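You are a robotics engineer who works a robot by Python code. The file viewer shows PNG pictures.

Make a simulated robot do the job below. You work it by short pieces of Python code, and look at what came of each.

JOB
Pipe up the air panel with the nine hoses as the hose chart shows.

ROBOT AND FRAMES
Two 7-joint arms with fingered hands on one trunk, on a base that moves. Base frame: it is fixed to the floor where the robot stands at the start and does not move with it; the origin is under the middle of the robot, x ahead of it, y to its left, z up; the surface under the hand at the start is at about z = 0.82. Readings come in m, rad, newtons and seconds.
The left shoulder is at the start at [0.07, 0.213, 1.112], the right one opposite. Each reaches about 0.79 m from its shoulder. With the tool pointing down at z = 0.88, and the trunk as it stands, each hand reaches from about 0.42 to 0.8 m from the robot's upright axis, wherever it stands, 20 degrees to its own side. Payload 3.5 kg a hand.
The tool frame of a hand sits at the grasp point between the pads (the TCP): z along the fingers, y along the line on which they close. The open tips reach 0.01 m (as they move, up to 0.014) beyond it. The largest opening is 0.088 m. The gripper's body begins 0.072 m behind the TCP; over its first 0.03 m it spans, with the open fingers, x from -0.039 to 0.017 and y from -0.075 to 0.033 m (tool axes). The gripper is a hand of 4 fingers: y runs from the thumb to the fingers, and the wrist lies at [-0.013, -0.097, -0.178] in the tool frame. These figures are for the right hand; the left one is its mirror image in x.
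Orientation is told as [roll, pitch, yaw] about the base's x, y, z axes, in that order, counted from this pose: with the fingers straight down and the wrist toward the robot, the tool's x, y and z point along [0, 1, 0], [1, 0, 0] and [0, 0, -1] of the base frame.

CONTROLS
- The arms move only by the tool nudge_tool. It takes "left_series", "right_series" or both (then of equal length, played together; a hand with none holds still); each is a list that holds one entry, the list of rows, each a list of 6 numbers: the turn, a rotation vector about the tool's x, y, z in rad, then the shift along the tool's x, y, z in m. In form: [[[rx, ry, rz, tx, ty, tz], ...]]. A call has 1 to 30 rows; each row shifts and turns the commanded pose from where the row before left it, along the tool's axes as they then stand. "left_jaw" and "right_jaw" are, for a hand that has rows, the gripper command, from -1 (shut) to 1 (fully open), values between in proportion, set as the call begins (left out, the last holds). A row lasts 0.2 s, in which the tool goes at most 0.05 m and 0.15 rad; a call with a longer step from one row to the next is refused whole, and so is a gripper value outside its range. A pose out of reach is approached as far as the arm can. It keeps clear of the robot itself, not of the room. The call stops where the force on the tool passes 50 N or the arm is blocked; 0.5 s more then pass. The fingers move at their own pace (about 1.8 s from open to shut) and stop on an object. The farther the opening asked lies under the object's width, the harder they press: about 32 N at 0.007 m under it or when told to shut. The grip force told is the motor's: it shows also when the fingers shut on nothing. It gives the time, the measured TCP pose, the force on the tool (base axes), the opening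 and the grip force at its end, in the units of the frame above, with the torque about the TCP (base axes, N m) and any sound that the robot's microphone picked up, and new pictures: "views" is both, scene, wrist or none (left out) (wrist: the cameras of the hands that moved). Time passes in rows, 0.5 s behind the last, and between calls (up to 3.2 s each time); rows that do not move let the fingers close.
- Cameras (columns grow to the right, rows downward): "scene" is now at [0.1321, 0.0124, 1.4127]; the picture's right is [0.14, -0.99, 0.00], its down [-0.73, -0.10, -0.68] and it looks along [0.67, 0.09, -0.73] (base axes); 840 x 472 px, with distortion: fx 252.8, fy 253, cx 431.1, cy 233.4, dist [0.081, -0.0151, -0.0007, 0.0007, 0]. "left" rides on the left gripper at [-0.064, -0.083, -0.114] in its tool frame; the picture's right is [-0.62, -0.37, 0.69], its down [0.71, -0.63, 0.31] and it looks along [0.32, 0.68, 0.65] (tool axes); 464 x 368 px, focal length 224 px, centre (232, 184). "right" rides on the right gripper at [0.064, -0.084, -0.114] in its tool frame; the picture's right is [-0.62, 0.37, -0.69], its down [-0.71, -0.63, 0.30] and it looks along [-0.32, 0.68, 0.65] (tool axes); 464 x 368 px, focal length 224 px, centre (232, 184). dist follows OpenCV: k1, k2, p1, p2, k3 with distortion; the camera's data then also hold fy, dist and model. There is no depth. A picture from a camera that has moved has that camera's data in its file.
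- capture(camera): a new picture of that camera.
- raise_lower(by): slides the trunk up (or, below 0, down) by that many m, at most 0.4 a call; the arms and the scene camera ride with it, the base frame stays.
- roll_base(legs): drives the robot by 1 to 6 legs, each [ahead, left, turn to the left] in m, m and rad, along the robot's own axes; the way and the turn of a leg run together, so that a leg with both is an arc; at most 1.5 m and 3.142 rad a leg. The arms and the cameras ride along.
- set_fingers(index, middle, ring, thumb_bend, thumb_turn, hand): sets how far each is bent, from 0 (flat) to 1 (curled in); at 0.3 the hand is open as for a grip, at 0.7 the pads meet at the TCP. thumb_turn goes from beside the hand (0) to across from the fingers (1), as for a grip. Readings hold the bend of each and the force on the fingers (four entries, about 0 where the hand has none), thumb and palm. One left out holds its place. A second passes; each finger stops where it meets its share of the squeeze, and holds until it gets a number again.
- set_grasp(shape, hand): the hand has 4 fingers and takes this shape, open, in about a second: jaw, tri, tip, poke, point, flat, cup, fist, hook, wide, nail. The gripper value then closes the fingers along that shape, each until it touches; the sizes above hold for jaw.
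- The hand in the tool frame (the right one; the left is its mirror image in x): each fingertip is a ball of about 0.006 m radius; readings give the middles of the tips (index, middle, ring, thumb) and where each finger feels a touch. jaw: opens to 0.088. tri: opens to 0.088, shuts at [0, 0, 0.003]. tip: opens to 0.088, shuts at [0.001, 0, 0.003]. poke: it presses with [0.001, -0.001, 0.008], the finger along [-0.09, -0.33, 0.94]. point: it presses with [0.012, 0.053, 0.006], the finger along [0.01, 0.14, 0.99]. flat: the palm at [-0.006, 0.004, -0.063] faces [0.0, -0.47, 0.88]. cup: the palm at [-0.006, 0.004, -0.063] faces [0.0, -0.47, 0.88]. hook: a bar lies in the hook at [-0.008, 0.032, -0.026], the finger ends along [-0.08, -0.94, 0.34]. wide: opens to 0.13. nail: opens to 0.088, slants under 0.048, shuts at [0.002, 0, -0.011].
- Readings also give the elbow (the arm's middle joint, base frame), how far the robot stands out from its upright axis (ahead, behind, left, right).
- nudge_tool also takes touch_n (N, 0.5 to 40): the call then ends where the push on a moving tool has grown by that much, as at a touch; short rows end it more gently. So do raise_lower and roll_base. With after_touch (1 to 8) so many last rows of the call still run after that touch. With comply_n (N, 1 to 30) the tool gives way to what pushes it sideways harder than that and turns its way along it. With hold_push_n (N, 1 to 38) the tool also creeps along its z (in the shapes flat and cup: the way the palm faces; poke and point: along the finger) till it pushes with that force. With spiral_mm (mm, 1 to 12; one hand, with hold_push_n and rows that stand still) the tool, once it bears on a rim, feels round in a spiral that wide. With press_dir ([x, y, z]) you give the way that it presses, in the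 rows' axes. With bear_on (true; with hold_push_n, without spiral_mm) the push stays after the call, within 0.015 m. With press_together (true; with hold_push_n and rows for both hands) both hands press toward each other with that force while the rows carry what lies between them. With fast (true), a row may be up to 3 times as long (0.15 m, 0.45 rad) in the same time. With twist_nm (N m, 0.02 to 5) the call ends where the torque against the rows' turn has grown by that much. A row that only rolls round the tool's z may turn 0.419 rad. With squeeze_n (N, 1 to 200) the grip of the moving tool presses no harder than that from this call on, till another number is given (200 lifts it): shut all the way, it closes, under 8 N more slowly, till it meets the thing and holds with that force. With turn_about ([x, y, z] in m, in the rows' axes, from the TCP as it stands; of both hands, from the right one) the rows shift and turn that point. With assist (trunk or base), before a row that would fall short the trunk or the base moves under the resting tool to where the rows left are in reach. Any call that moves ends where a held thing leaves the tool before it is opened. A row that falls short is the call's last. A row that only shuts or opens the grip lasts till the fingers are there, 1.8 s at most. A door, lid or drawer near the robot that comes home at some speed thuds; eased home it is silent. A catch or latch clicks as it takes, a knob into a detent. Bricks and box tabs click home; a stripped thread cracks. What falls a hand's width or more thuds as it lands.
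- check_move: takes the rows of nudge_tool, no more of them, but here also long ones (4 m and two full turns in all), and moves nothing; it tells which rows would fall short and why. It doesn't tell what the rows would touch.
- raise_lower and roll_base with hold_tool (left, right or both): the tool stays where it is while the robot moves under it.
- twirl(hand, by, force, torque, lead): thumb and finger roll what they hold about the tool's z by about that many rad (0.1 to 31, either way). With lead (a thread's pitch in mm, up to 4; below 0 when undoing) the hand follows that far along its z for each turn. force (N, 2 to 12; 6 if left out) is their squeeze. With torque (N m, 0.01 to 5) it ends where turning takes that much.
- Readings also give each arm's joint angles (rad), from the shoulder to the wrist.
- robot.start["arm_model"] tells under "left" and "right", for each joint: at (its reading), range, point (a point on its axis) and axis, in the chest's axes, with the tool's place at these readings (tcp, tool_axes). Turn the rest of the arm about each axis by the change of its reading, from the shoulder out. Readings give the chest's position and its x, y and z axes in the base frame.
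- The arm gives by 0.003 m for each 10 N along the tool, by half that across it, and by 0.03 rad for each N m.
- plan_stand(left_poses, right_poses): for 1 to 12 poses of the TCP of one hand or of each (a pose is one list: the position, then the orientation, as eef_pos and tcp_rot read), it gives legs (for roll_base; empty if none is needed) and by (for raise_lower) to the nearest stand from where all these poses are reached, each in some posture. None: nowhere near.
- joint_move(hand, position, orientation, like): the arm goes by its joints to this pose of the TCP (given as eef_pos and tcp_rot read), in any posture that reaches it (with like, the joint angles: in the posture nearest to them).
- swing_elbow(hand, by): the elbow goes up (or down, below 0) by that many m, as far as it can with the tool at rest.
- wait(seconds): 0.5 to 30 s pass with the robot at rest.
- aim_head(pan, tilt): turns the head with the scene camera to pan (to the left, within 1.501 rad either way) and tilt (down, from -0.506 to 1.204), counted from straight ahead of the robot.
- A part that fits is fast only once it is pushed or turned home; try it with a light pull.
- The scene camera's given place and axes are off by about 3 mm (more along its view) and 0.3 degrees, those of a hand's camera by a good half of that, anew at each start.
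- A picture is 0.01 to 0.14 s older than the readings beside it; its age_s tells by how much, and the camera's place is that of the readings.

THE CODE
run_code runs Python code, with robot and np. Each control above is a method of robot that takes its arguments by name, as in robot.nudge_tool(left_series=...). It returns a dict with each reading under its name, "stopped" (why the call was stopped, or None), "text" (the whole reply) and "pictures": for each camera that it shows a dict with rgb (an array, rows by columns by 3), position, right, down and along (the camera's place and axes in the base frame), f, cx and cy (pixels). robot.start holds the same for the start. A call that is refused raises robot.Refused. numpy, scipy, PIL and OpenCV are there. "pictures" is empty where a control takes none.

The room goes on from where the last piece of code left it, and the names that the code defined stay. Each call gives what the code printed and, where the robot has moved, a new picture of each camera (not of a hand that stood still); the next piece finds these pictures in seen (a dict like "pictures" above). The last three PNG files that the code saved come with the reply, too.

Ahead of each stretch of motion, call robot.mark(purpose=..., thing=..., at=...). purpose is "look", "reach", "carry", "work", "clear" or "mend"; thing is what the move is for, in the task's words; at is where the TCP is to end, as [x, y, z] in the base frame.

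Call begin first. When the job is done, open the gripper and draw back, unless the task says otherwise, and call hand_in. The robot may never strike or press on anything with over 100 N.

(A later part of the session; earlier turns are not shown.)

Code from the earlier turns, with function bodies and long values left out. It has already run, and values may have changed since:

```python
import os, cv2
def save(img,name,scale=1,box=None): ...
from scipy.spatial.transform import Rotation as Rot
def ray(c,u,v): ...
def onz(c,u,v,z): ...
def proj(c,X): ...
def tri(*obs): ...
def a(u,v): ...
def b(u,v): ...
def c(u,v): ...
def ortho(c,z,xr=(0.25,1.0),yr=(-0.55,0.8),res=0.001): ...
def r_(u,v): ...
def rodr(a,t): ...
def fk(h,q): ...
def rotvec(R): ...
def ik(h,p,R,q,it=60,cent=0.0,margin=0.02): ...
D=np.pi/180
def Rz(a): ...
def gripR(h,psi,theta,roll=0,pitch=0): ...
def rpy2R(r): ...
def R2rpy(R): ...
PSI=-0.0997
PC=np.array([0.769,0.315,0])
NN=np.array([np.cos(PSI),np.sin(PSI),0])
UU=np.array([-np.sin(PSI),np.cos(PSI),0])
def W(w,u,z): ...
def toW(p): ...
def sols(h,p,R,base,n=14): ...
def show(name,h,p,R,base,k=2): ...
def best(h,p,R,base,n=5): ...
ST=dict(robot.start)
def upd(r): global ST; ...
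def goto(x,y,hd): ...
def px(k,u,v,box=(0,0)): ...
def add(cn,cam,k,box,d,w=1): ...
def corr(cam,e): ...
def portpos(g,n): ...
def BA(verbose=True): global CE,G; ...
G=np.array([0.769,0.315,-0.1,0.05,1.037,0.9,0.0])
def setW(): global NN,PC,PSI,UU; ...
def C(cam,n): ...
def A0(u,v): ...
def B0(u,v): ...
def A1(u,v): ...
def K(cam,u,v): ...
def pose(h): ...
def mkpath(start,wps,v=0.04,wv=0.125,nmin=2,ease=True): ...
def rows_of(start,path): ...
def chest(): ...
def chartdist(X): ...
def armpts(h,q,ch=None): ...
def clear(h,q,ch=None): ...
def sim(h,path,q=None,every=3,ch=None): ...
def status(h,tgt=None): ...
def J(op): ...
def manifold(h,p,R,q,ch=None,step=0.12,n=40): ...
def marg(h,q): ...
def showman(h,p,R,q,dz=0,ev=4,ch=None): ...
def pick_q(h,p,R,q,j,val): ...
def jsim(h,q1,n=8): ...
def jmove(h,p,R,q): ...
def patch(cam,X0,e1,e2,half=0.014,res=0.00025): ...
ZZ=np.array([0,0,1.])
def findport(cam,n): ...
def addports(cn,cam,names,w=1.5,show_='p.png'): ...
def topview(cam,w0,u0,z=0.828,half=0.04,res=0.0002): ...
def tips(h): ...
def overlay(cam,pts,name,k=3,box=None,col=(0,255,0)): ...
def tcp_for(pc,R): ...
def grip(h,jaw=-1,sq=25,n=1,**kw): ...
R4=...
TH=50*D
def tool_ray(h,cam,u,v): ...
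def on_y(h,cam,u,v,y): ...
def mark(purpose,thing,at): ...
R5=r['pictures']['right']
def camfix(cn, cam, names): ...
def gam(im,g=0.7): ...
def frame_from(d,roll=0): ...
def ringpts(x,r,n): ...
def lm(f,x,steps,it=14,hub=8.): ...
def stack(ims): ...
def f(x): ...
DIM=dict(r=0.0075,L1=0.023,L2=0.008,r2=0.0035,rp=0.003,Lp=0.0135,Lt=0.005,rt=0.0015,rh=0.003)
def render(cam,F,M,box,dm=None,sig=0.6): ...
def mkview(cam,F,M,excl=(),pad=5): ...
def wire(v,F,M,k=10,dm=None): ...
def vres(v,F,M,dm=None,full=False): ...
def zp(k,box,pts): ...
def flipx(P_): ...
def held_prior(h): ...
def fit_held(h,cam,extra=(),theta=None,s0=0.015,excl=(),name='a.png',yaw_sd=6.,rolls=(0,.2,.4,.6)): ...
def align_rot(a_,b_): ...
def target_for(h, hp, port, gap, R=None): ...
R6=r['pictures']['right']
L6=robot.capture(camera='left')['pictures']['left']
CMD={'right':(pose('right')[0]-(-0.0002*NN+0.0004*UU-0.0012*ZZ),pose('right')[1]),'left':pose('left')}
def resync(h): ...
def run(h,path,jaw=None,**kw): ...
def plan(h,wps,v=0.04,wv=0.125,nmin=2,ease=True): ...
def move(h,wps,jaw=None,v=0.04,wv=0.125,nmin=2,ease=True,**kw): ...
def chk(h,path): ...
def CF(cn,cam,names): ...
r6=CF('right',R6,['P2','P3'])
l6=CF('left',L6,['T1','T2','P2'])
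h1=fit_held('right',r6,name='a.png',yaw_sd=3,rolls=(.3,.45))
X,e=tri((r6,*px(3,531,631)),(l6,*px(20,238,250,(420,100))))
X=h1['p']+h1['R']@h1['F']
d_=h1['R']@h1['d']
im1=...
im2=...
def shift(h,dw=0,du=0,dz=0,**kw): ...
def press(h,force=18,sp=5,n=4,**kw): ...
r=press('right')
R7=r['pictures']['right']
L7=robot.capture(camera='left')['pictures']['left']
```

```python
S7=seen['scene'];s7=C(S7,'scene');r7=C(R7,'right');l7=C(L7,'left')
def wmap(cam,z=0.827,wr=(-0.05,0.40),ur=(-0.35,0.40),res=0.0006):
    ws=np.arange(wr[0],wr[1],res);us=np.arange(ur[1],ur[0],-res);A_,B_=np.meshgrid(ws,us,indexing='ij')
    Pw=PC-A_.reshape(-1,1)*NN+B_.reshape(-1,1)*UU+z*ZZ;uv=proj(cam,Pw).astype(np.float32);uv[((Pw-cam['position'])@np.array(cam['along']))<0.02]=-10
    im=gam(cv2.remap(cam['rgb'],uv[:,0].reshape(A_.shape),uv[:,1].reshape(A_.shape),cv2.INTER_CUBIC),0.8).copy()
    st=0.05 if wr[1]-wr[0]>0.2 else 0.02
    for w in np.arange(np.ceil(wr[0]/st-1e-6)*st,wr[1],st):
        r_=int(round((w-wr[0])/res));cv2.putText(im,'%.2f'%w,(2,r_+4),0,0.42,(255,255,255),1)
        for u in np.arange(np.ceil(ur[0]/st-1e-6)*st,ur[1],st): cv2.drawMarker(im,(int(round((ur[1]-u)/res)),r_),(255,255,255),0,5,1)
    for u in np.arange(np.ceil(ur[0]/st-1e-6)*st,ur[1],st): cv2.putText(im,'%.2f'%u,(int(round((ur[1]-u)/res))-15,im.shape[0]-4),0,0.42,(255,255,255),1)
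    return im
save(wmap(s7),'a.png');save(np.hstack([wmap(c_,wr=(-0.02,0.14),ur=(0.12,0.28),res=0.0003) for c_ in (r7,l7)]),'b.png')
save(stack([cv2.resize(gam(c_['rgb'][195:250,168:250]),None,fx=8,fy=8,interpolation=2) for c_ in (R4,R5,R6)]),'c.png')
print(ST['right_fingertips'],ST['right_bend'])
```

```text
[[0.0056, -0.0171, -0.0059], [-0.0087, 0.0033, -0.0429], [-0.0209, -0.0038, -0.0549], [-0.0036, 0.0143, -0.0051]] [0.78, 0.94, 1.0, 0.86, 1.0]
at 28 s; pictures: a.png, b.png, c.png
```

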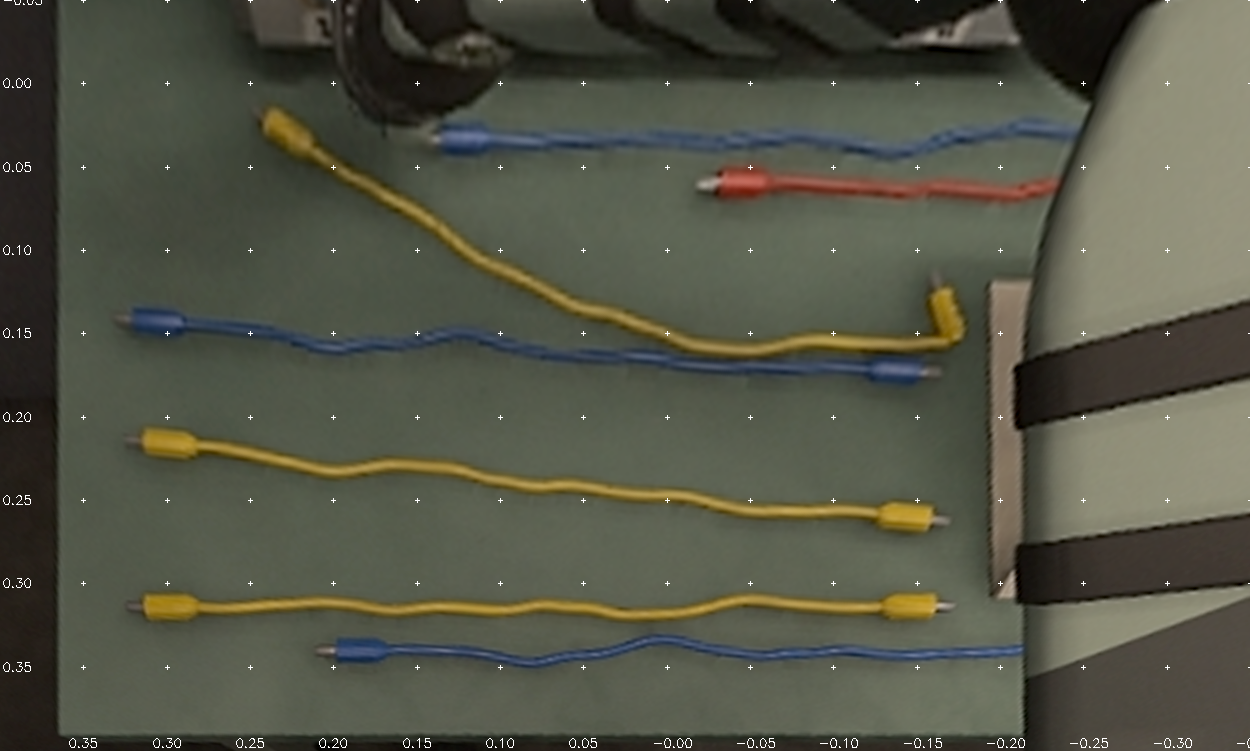

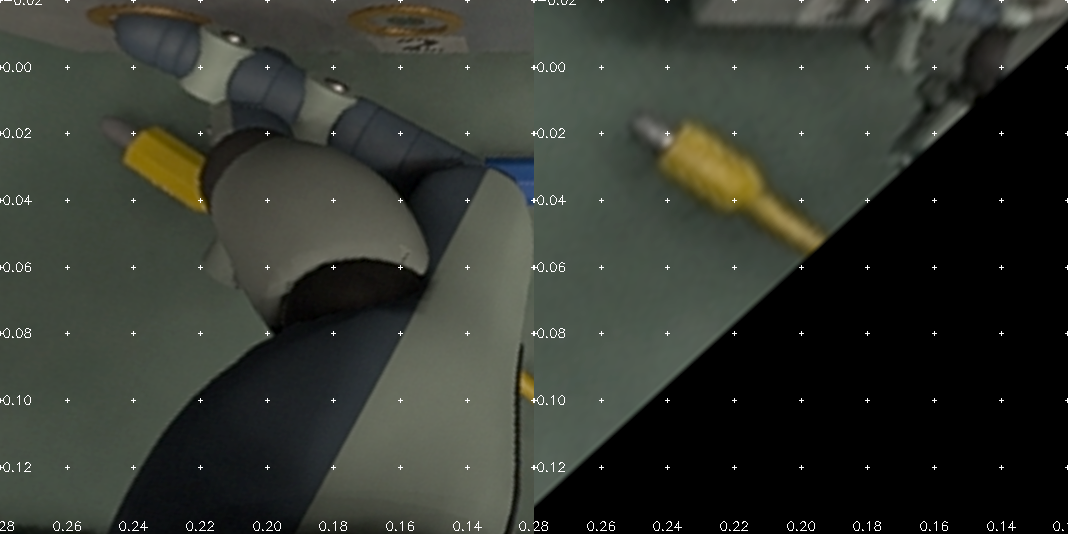

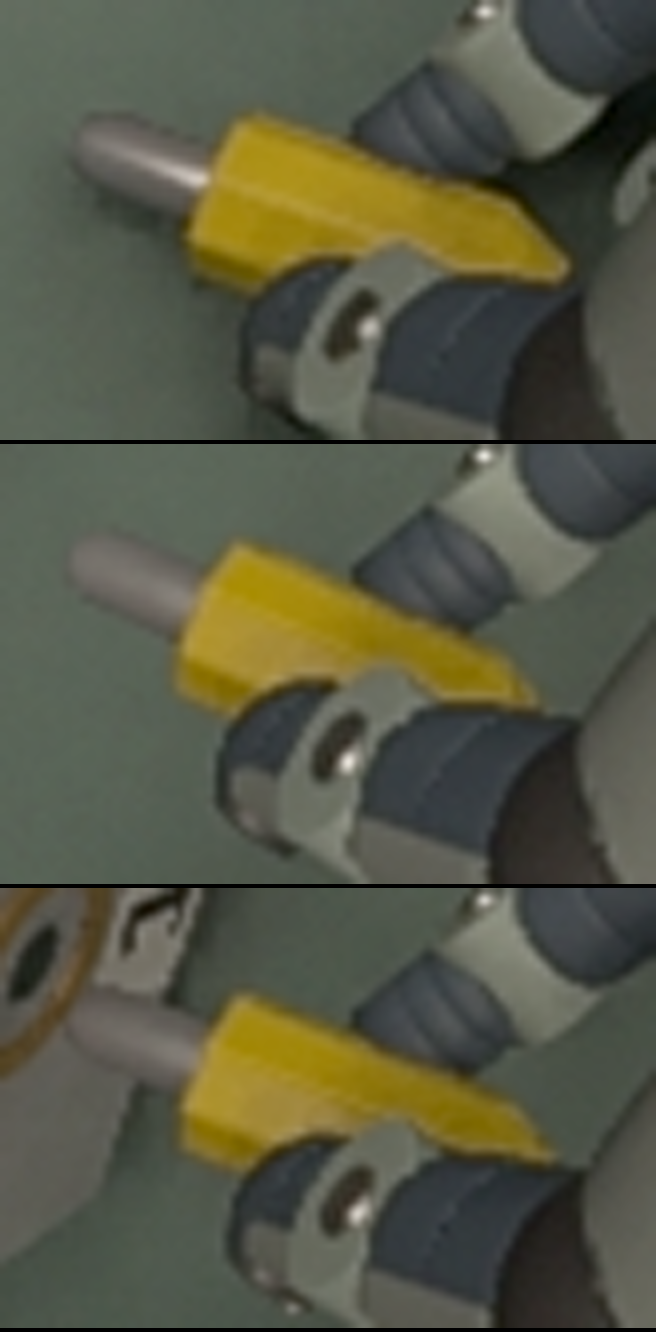

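```python
Rc_=np.stack([[-0.62,0.37,-0.69],[-0.71,-0.63,0.30],[-0.32,0.68,0.65]],1)
p,R=pose('right');c_=C(R7,'right');camT={**c_,'position':R.T@(c_['position']-p),'right':R.T@c_['right'],'down':R.T@c_['down'],'along':R.T@c_['along']};print(camT['position'],camT['along'])
def onx(u,v,x): o,d=ray(camT,*px(3,u,v));return o+d*(x-o[0])/d[0]
for n,(u,v,x) in dict(tip=(682,604,0),dipOuter=(706,549,0.001),pipOuter=(778,492,0.002),mcp=(905,434,0.003),dipH=(712,556,0.007),pipH=(775,510,0.009),thumbIPouter=(655,843,0),thumbMCPouter=(745,855,0)).items(): print(n,onx(u,v,x))
def fit_table(cams,w,u,psi,z=0.827,name='a.png',excl=None,fixz=True):
    F0=W(w,u,z)+0.012*np.array([np.cos(PSI+psi),np.sin(PSI+psi),0]);excl=excl or [()]*len(cams)
    def unp(x): return F0+x[:3],frame_from(np.array([np.cos(PSI+psi+x[3]),np.sin(PSI+psi+x[3]),x[5]]),x[4])
    x=np.zeros(6);st=np.r_[[2.5e-4]*3,.02,.04,.02]
    def ff(vs): return lambda x:np.concatenate([vres(v,*unp(x)) for v in vs]+[8*np.array([x[2]/(.0002 if fixz else .003),x[5]/(.01 if fixz else .1)])])
    mk=lambda x,pad:[mkview(c_,*unp(x),e,pad) for c_,e in zip(cams,excl)]
    x,c_=lm(ff(mk(x,7)),x,st*3,8,hub=30);vs=mk(x,5);out=[]
    for ro in (0,.26,.52):
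        x1=x.copy();x1[4]=ro;out.append(lm(ff(vs),x1,st,12))
    x,c_=min(out,key=lambda o:o[1]);F,M=unp(x);ctr=F-0.012*M[:,0]
    print('plug centre W',toW(ctr),'psi %.1f roll %.0f pitch %.1f cost %.1f'%((psi+x[3])/D,x[4]/D%45,x[5]/D,c_))
    if name: save(stack([wire(v,F,M,max(4,min(16,500//v['m'].shape[1]))) for v in vs]),name)
    return ctr,psi+x[3]
ctr,psi=fit_table([l7,s7],0.029,0.229,58*D)
```

```text
[ 0.0619 -0.082  -0.1146] [-0.3273  0.6811  0.655 ]
tip [0.     0.0231 0.0021]
dipOuter [0.001  0.0447 0.0037]
pipOuter [ 0.002   0.0571 -0.0179]
mcp [ 0.003   0.0542 -0.0565]
dipH [ 0.007   0.0274 -0.0125]
pipH [ 0.009   0.0323 -0.0315]
thumbIPouter [-0.     -0.0421 -0.0288]
thumbMCPouter [ 0.     -0.0442 -0.0484]
plug centre W [0.0297 0.2285 0.8269] psi 54.5 roll 0 pitch -0.3 cost 20.8
at 28 s; pictures: a.png
```

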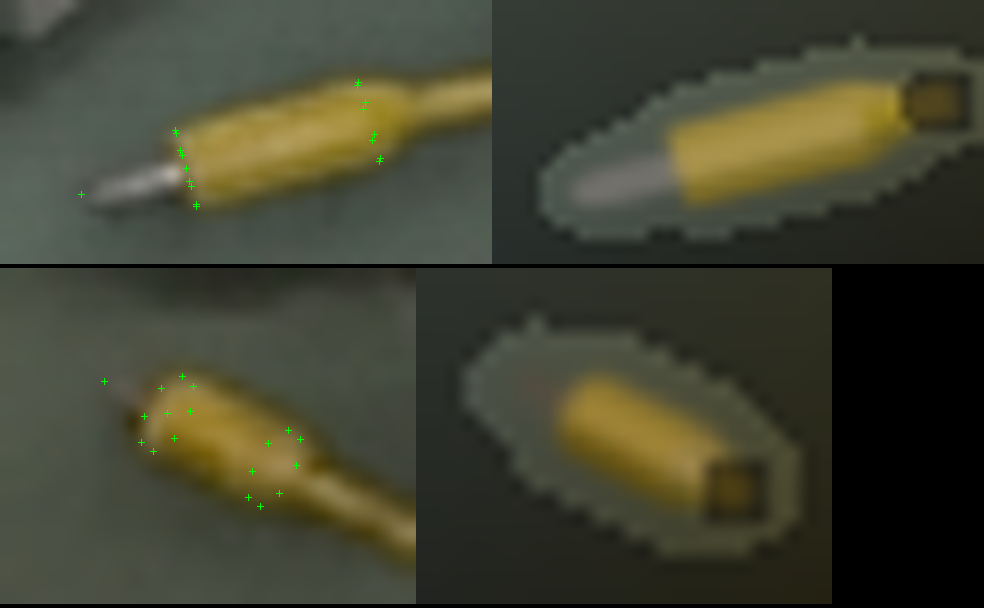

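```python
class Stop(Exception): pass
def must(r):
    if r['stopped']: raise Stop(r['stopped'])
    return r
def dirv(psi): return np.array([np.cos(PSI+psi),np.sin(PSI+psi),0])
Rg=gripR('right',PSI+55*D,TH);pg=tcp_for(W(0.0297,0.2285,0.8265)-0.001*dirv(55*D),Rg)
p0,R0_=CMD['right']
path=plan('right',[(p0-0.035*NN+0.004*ZZ,R0_),(W(0.062,0.212,0.878),gripR('right',PSI+35*D,TH,22*D)),(pg+0.021*ZZ-0.006*NN,Rg)],v=0.03)
q=sim('right',path,every=2);sim('right',[(pg,Rg)],q);chk('right',path)
```

```text
1 [ 2.02 -0.05  0.85  1.61  0.66  0.17  2.14] e0.000 m0.36 elb [ 0.26 -0.05  1.22] chart [0.231, 0.231, 0.321, 0.333, 0.349]
3 [ 2.07 -0.12  0.81  1.63  0.69  0.14  2.01] e0.000 m0.28 elb [ 0.27 -0.03  1.23] chart [0.255, 0.255, 0.338, 0.344, 0.37]
5 [ 2.11 -0.2   0.78  1.62  0.71  0.12  1.87] e0.000 m0.20 elb [ 0.28 -0.    1.24] chart [0.28, 0.28, 0.354, 0.355, 0.393]
7 [ 2.15 -0.29  0.74  1.6   0.72  0.09  1.73] e0.000 m0.11 elb [0.29 0.02 1.24] chart [0.301, 0.303, 0.368, 0.368, 0.417]
9 [ 2.16 -0.37  0.68  1.6   0.72  0.16  1.6 ] e0.000 m0.03 elb [0.3  0.04 1.24] chart [0.317, 0.321, 0.375, 0.375, 0.436]
11 [ 2.07 -0.38  0.67  1.54  0.76  0.32  1.38] e0.000 m0.02 elb [0.29 0.04 1.22] chart [0.306, 0.308, 0.377, 0.377, 0.451]
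13 [ 2.   -0.38  0.65  1.5   0.76  0.42  1.24] e0.000 m0.02 elb [0.29 0.04 1.2 ] chart [0.297, 0.298, 0.378, 0.378, 0.459]
0 [ 1.92 -0.38  0.63  1.43  0.74  0.44  1.2 ] e0.000 m0.02 elb [0.28 0.04 1.18] chart [0.287, 0.287, 0.379, 0.379, 0.462]
every row is in reach
at 30 s; pictures: scene
```

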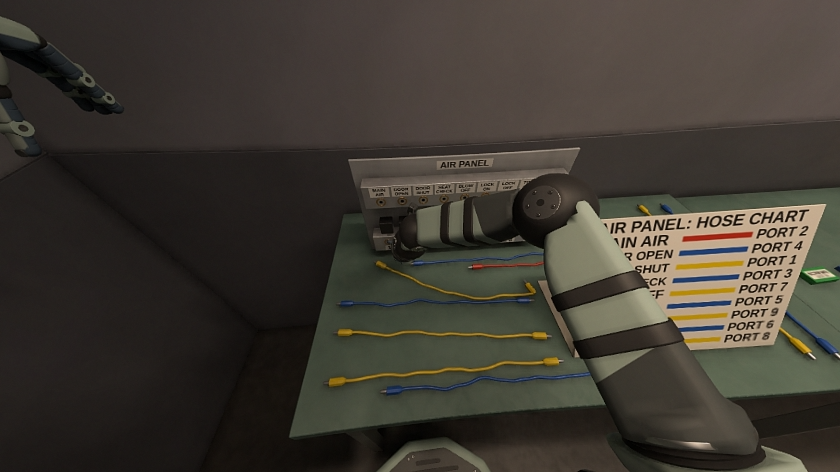

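```python
mark('mend','dropped yellow hose',pg)
r=must(run('right',path,jaw=J(0.03),views='wrist'));print(ST['right_fingertips'],toW(tips('right'))[[0,3]])
R8=r['pictures']['right'];r8=CF('right',R8,['P1','P2'])
overlay(r8,tips('right')[[0,3]],'b.png',3)
```

```text
right W[0.03   0.2277 0.8528] F[0.0, 0.4, 0.3] w0.0307 grip0.0 stop=None err [-6.9  1.9  3. ] 0.012 
   q [ 1.89 -0.24  0.86  1.46  0.9   0.54  1.06] elb [0.27 0.01 1.18] chart [0.251, 0.251, 0.378, 0.378, 0.459] chestz 1.1095
[[-0.0003, 0.0195, 0.0036], [-0.008, -0.0033, -0.0392], [-0.0217, -0.0063, -0.047], [-0.0002, -0.0213, 0.0019]] [[0.0129 0.2181 0.85  ]
 [0.0467 0.2409 0.8511]]
camfix right [ -0.5  -0.5   8.   -5.7 -10.7  15.3] [ 1.95 -3.46 -2.15  3.7 ]
at 34 s; pictures: scene, right, b.png
```

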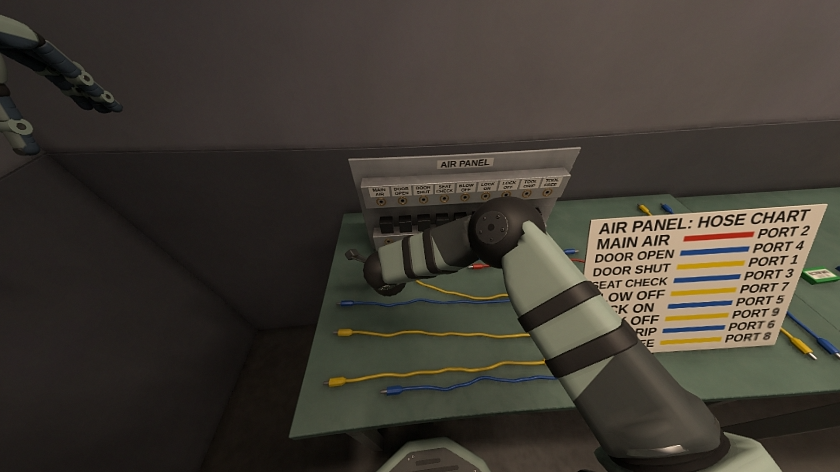

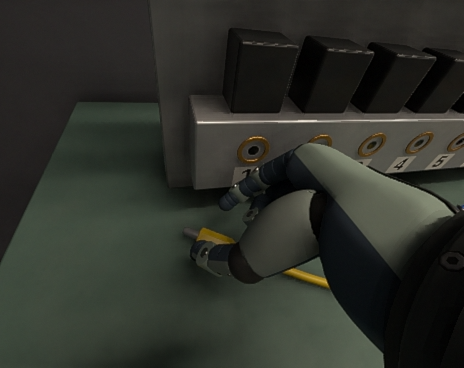

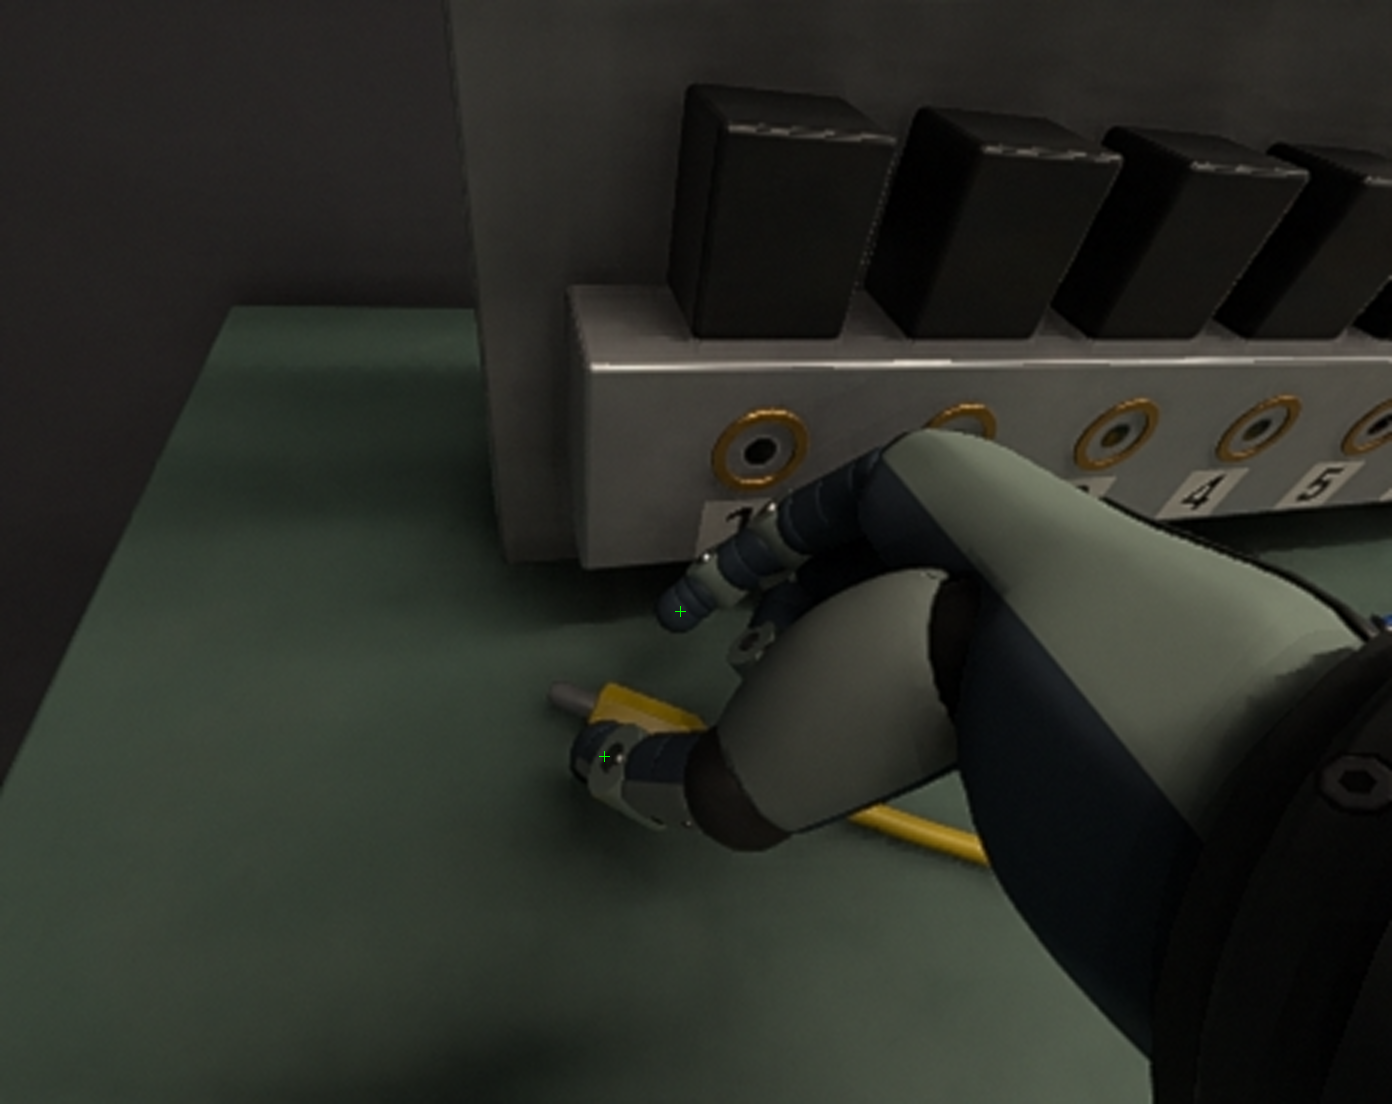

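```python
resync('right')
r8=CF('right',R8,['P1','P4'])
THUMB_OPEN=zp(3,(0,0),[(562,760),(575,722),(600,712),(640,718),(700,724),(720,690),(800,600),(800,900),(562,900)])
ctr,psi=fit_table([r8,l7],0.0297,0.2285,55*D,excl=[[THUMB_OPEN],()],fixz=False)
```

```text
camfix right [-1.  -0.4 -0.1  0.3 -1.   0.4] [-0.11 -0.08  0.03  0.06]
plug centre W [0.0289 0.2271 0.8254] psi 50.6 roll 36 pitch -9.3 cost 20.5
at 34 s; pictures: a.png
```

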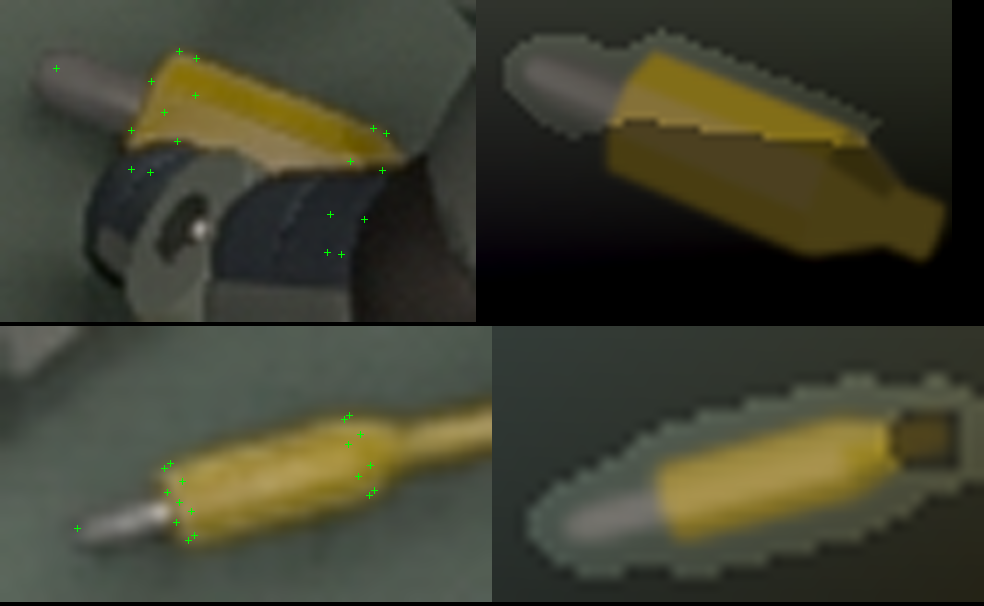

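```python
print('apex',toW(onz(*K(r8,549,690),0.827)))
Rg=gripR('right',PSI+54.5*D,TH);pg=tcp_for(W(0.0295,0.2283,0.8255)-0.0005*dirv(55*D),Rg)
r=move('right',[(pg+0.006*ZZ,Rg),(pg,Rg)],v=0.006,touch_n=2.0);print(toW(tips('right'))[[0,3]],ST['right_finger forces'],ST.get('right_touch'))
```

```text
apex [0.0161 0.2498 0.827 ]
right W[0.0323 0.2261 0.8293] F[-1.2, 0.8, 1.6] w0.0311 grip0.0 stop=None err [1.8 0.1 1.5] 0.009 
   q [ 1.8  -0.22  0.87  1.42  0.89  0.59  1.  ] elb [0.26 0.   1.16] chart [0.237, 0.237, 0.376, 0.378, 0.46] chestz 1.1096
[[0.0152 0.2164 0.8262]
 [0.049  0.2393 0.8279]] [0.0, 0.1, 0.0, 0.0, 1.3, 0.1] [None, None, None, [-0.0048, -0.0224, 0.0089]]
at 36 s; pictures: scene, right
```

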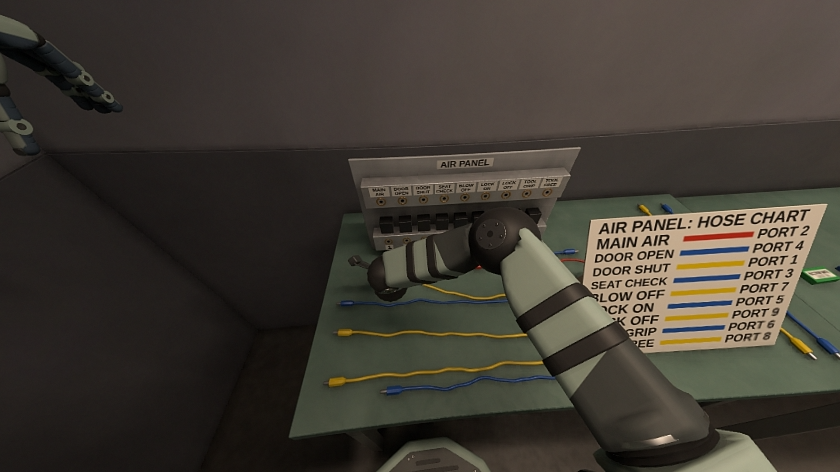

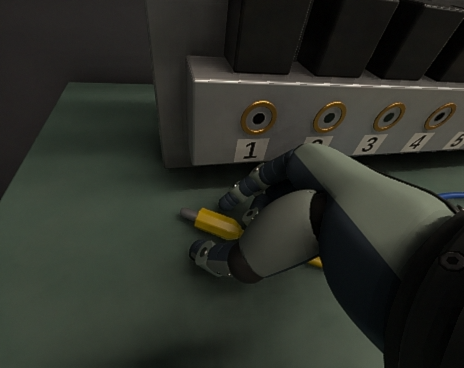

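```python
def grip(h,jaw=-1,sq=10,n=1,**kw):
    r=upd(robot.nudge_tool(**{h+'_series':[[[0.]*6]*n],h+'_jaw':jaw},squeeze_n=sq,**kw));status(h);fing(h);return r
def fing(h): print('   tips',ST[h+'_fingertips'][0],ST[h+'_fingertips'][3],'ff',ST[h+'_finger forces'],'touch',ST.get(h+'_touch'),'t',ST['time'])
def crop(cam,h='right',k=8):
    b_=(160,188,256,252) if h=='right' else (208,188,304,252);return cv2.resize(gam(cam['rgb'][b_[1]:b_[3],b_[0]:b_[2]]),None,fx=k,fy=k,interpolation=2)
r=grip('right',sq=10,views='wrist');R9=r['pictures']['right'];save(stack([crop(R9),crop(R4)]),'a.png')
```

```text
right W[0.032  0.2256 0.8295] F[-1.5, 0.3, 1.8] w0.0134 grip0.0 stop=None 
   q [ 1.8  -0.23  0.87  1.42  0.89  0.59  1.  ] elb [0.26 0.   1.16] chart [0.238, 0.238, 0.377, 0.379, 0.461] chestz 1.1095
   tips [0.0015, 0.011, 0.0028] [0.0008, -0.0141, 0.002] ff [0.3, 0.0, 0.0, 0.0, 1.8, 0.0] touch [[0.0009, 0.0059, 0.0027], None, None, [-0.003, -0.0144, 0.0077]] t 36.6
at 37 s; pictures: scene, right, a.png
```

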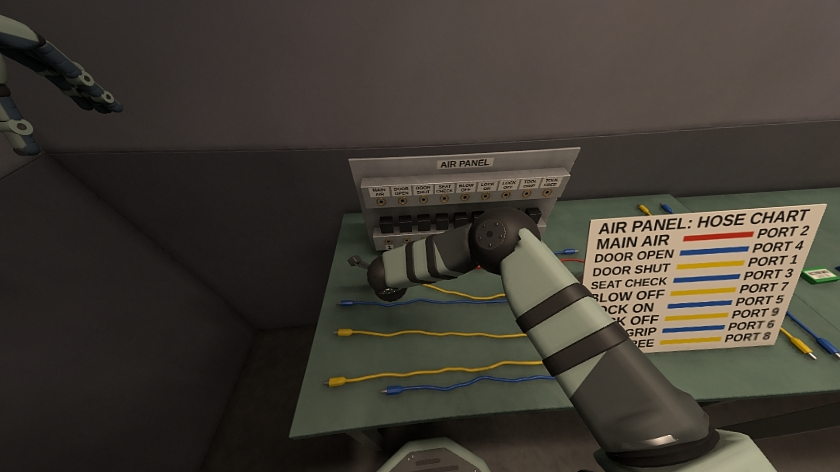

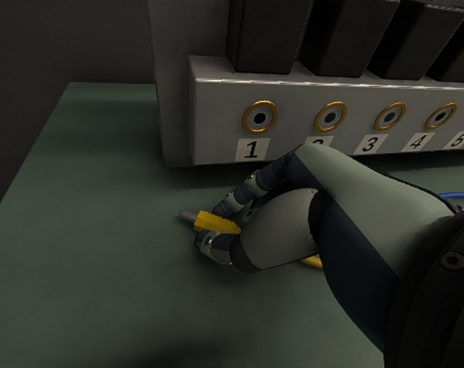

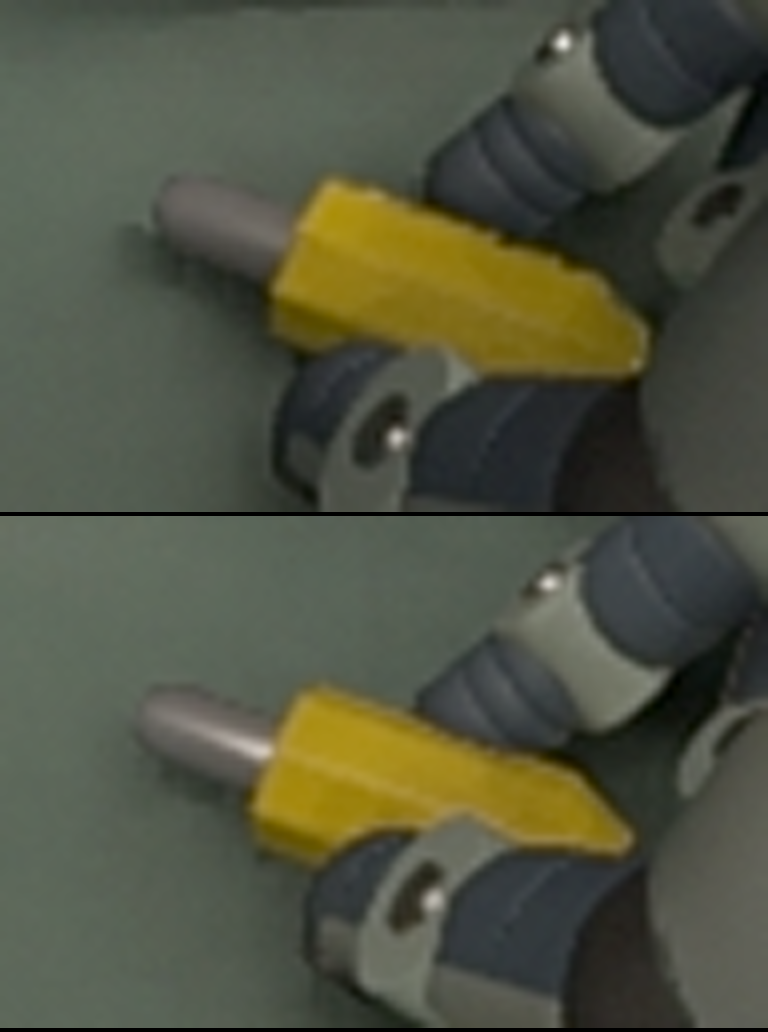

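```python
r=upd(robot.wait(seconds=0.6));status('right');fing('right')
R10=robot.capture(camera='right')['pictures']['right'];save(stack([crop(R9),crop(R10)]),'a.png')
```

```text
right W[0.0319 0.2257 0.8293] F[-0.1, 0.3, 1.8] w0.0111 grip4.8 stop=None 
   q [ 1.8  -0.22  0.87  1.42  0.89  0.59  1.  ] elb [0.26 0.   1.16] chart [0.237, 0.237, 0.376, 0.378, 0.46] chestz 1.1095
   tips [0.0016, 0.0086, 0.0033] [0.0013, -0.0131, 0.0019] ff [6.3, 0.0, 0.0, 0.0, 7.3, 0.1] touch [[0.0012, 0.0059, 0.0036], None, None, [0.0001, -0.0085, 0.0029]] t 37.3
at 37 s; pictures: scene, a.png
```

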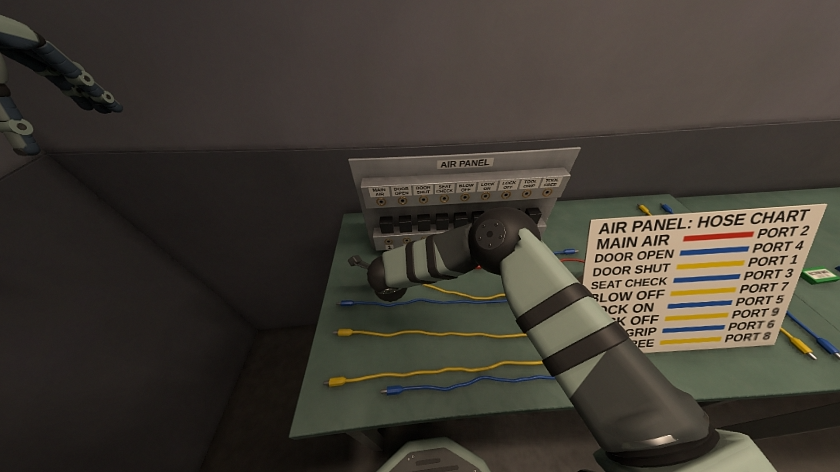

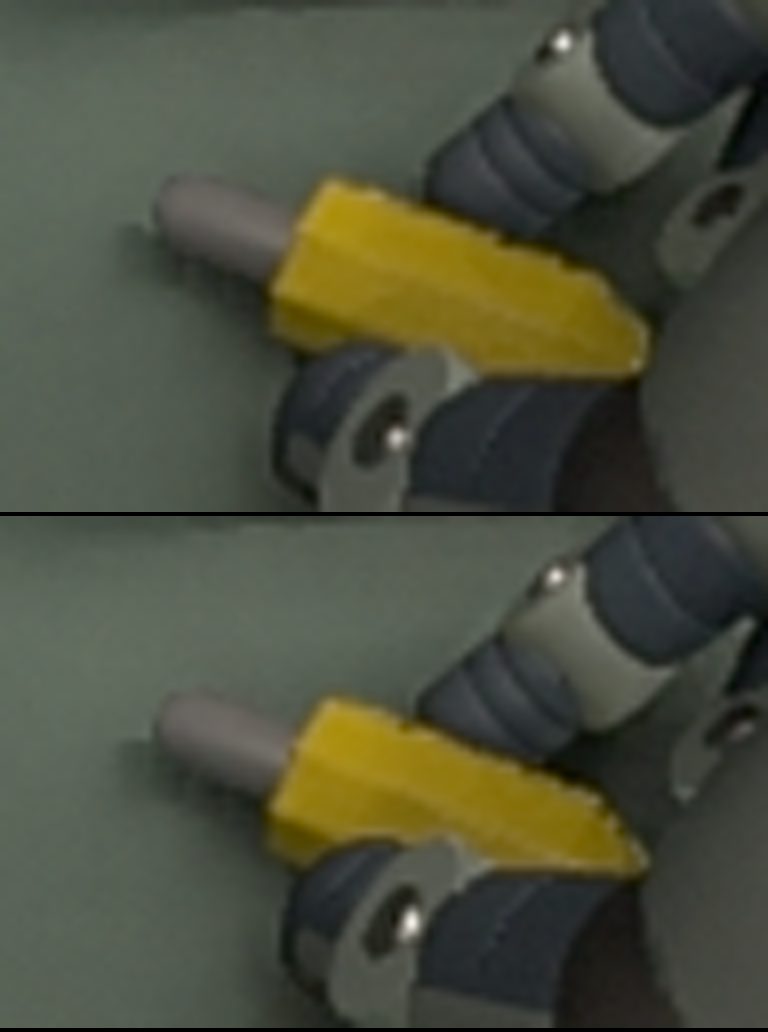

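```python
def pre_pose(h,port,roll,gap=0.012,s=0.0275,th=None):
    R=gripR(h,PSI,th or TH,roll);return portpos(G,port)-(gap+s)*NN-R@held_prior(h),R
p0,R0_=CMD['right'];tg=pre_pose('right','P1',56*D)
mark('carry','yellow hose to port 1',tg[0]+0.026*NN)
path=plan('right',[(p0+0.02*ZZ-0.014*NN,R0_),(W(0.062,0.208,0.878),gripR('right',PSI+25*D,TH,35*D)),tg],v=0.025)
r=must(run('right',path,views='both'));fing('right')
R11=r['pictures']['right'];S11=r['pictures']['scene'];L11=robot.capture(camera='left')['pictures']['left']
save(stack([crop(R11,k=11),cv2.resize(gam(L11['rgb'][100:135,420:464]),None,fx=20,fy=20,interpolation=2)]),'a.png')
```

```text
right W[0.0417 0.1972 0.8881] F[0.4, 0.0, -0.7] w0.0128 grip4.5 stop=None err [-0.5 -0.6  0.9] 0.007 
   q [1.73 0.09 1.35 1.53 1.12 0.35 1.95] elb [ 0.24 -0.09  1.15] chart [0.16, 0.16, 0.328, 0.342, 0.349] chestz 1.1107
   tips [0.0008, 0.0111, 0.0028] [-0.0011, -0.0129, 0.0027] ff [3.6, 0.0, 0.0, 0.1, 3.6, 0.0] touch [[0.0004, 0.0062, 0.0026], None, None, [0.001, -0.0079, 0.0024]] t 40.5
at 41 s; pictures: scene, right, a.png
```

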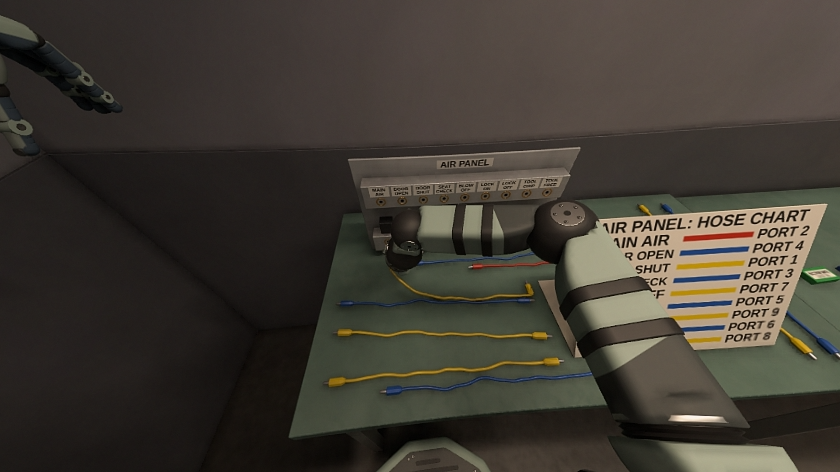

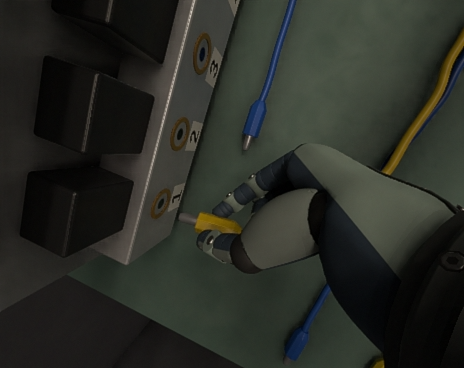

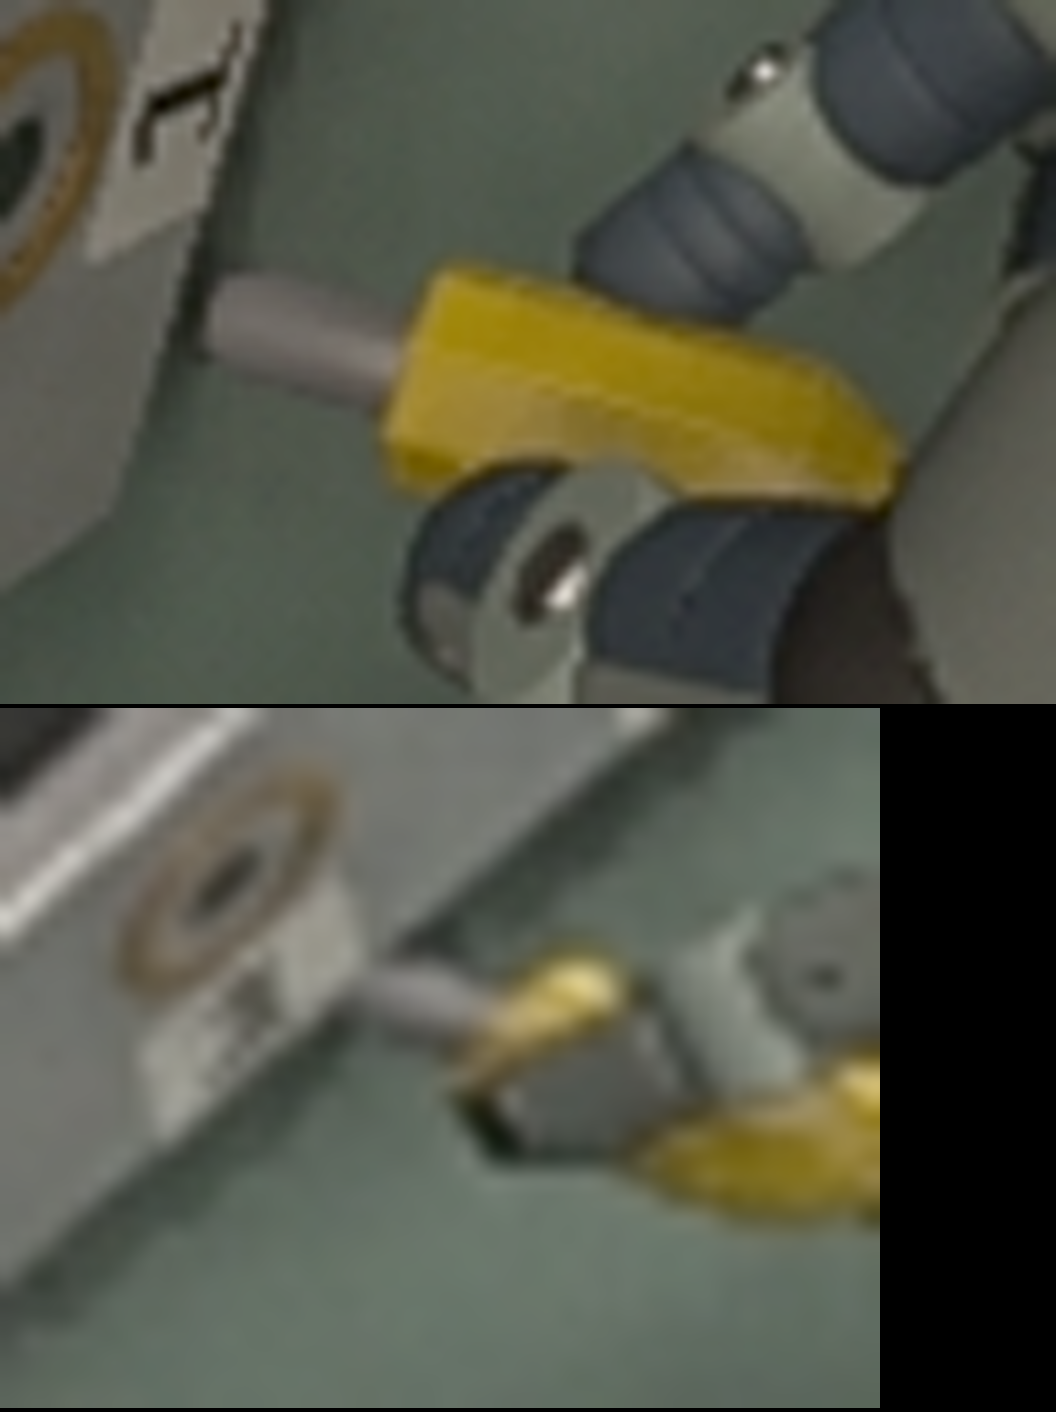

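```python
r11=CF('right',R11,['P1','P2']);l11=CF('left',L11,['T1','T2','P1','P2'])
X,e=tri((r11,*px(11,205,310,(160,188))),(l11,*px(20,356,268,(420,100))));print('tip',toW(X),e)
h1=fit_held('right',r11,name='a.png',yaw_sd=3,rolls=(.1,.4),s0=.012)
p,R=h1['p'],h1['R'];print('tip in tool',R.T@(X-p),'mid',held_prior('right'),'mid W',toW(p+R@held_prior('right')))
```

```text
camfix right [-0.8  0.8 -0.2 -1.1 -1.2 -0.1] [-0.1   0.02  0.02  0.05]
camfix left [-0.  -0.1 -0.   0.   0.8 -0.7] [ 0.01  0.02 -0.12 -0.06  0.09  0.03  0.05 -0.  ]
tip [0.0156 0.2031 0.889 ] [0.0002, 0.0002]
fit s,y,n mm [ 9.3  0.3 -0.1] roll,pitch,yaw deg [20.2 -4.2 -3.3] cost [np.float64(21.4), np.float64(21.4)] yaws [np.float64(-3.3), np.float64(-3.6)]
  tip W [0.0159 0.2026 0.888 ] dir(w,u,z) [-0.9954  0.0953  0.0007]
tip in tool [ 0.0172 -0.003   0.0192] mid [-0.0002 -0.0009  0.0027] mid W [0.0395 0.2007 0.8882]
at 41 s; pictures: a.png
```

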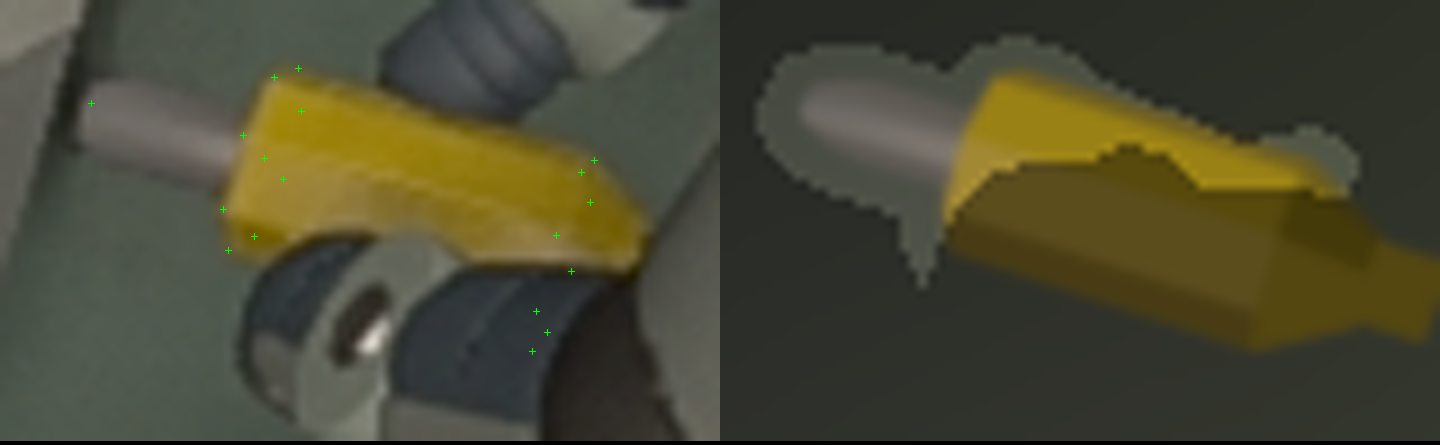

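```python
hp=dict(h1);hp['F']=h1['F']+h1['R'].T@(0.0003*UU+0.0005*ZZ)
tg=target_for('right',hp,'P1',0.005)
r=must(move('right',[tg],jaw=-1,squeeze_n=12,v=0.006,wv=0.04,views='wrist'));fing('right')
R12=r['pictures']['right'];L12=robot.capture(camera='left')['pictures']['left']
r12=CF('right',R12,['P2']);l12=CF('left',L12,['T1','T2','P2'])
h1=fit_held('right',r12,name='b.png',yaw_sd=3,rolls=(.3,),s0=.01)
save(stack([overlay({**r12,'rgb':gam(r12['rgb'])},[portpos(G,'P1')-k*NN for k in (0,.005,.02,.044)],None,11,(160,188,256,252)),overlay({**l12,'rgb':gam(l12['rgb'])},[portpos(G,'P1')-k*NN for k in (0,.005,.02,.044)],None,20,(420,100,464,135))]),'a.png')
```

```text
right W[0.0324 0.1954 0.8877] F[0.3, 0.2, 0.2] w0.0138 grip5.4 stop=None err [ 1.2 -1.2 -0.3] 0.005 
   q [1.73 0.05 1.35 1.46 1.15 0.35 2.02] elb [ 0.24 -0.07  1.15] chart [0.169, 0.169, 0.339, 0.351, 0.351] chestz 1.1106
   tips [0.0008, 0.0111, 0.0028] [-0.0011, -0.0129, 0.0027] ff [4.1, 0.0, 0.0, 0.0, 4.0, 0.1] touch [[0.0002, 0.0063, 0.0021], None, None, [0.0002, -0.0082, 0.0019]] t 41.6
camfix right [-1.1  0.1 -0.2 -0.1 -1.3 -0.3] [-0.09  0.01]
camfix left [-0.  -0.1 -0.1  0.3  0.9 -0.7] [-0.01  0.09 -0.08 -0.08  0.11 -0.04]
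fit s,y,n mm [10.1  0.1  1.2] roll,pitch,yaw deg [20.9 -1.1 -5.9] cost [np.float64(24.6)] yaws [np.float64(-5.9)]
  tip W [0.0048 0.1985 0.8887] dir(w,u,z) [-0.9975 -0.0168  0.0691]
at 42 s; pictures: scene, right, b.png, a.png
```

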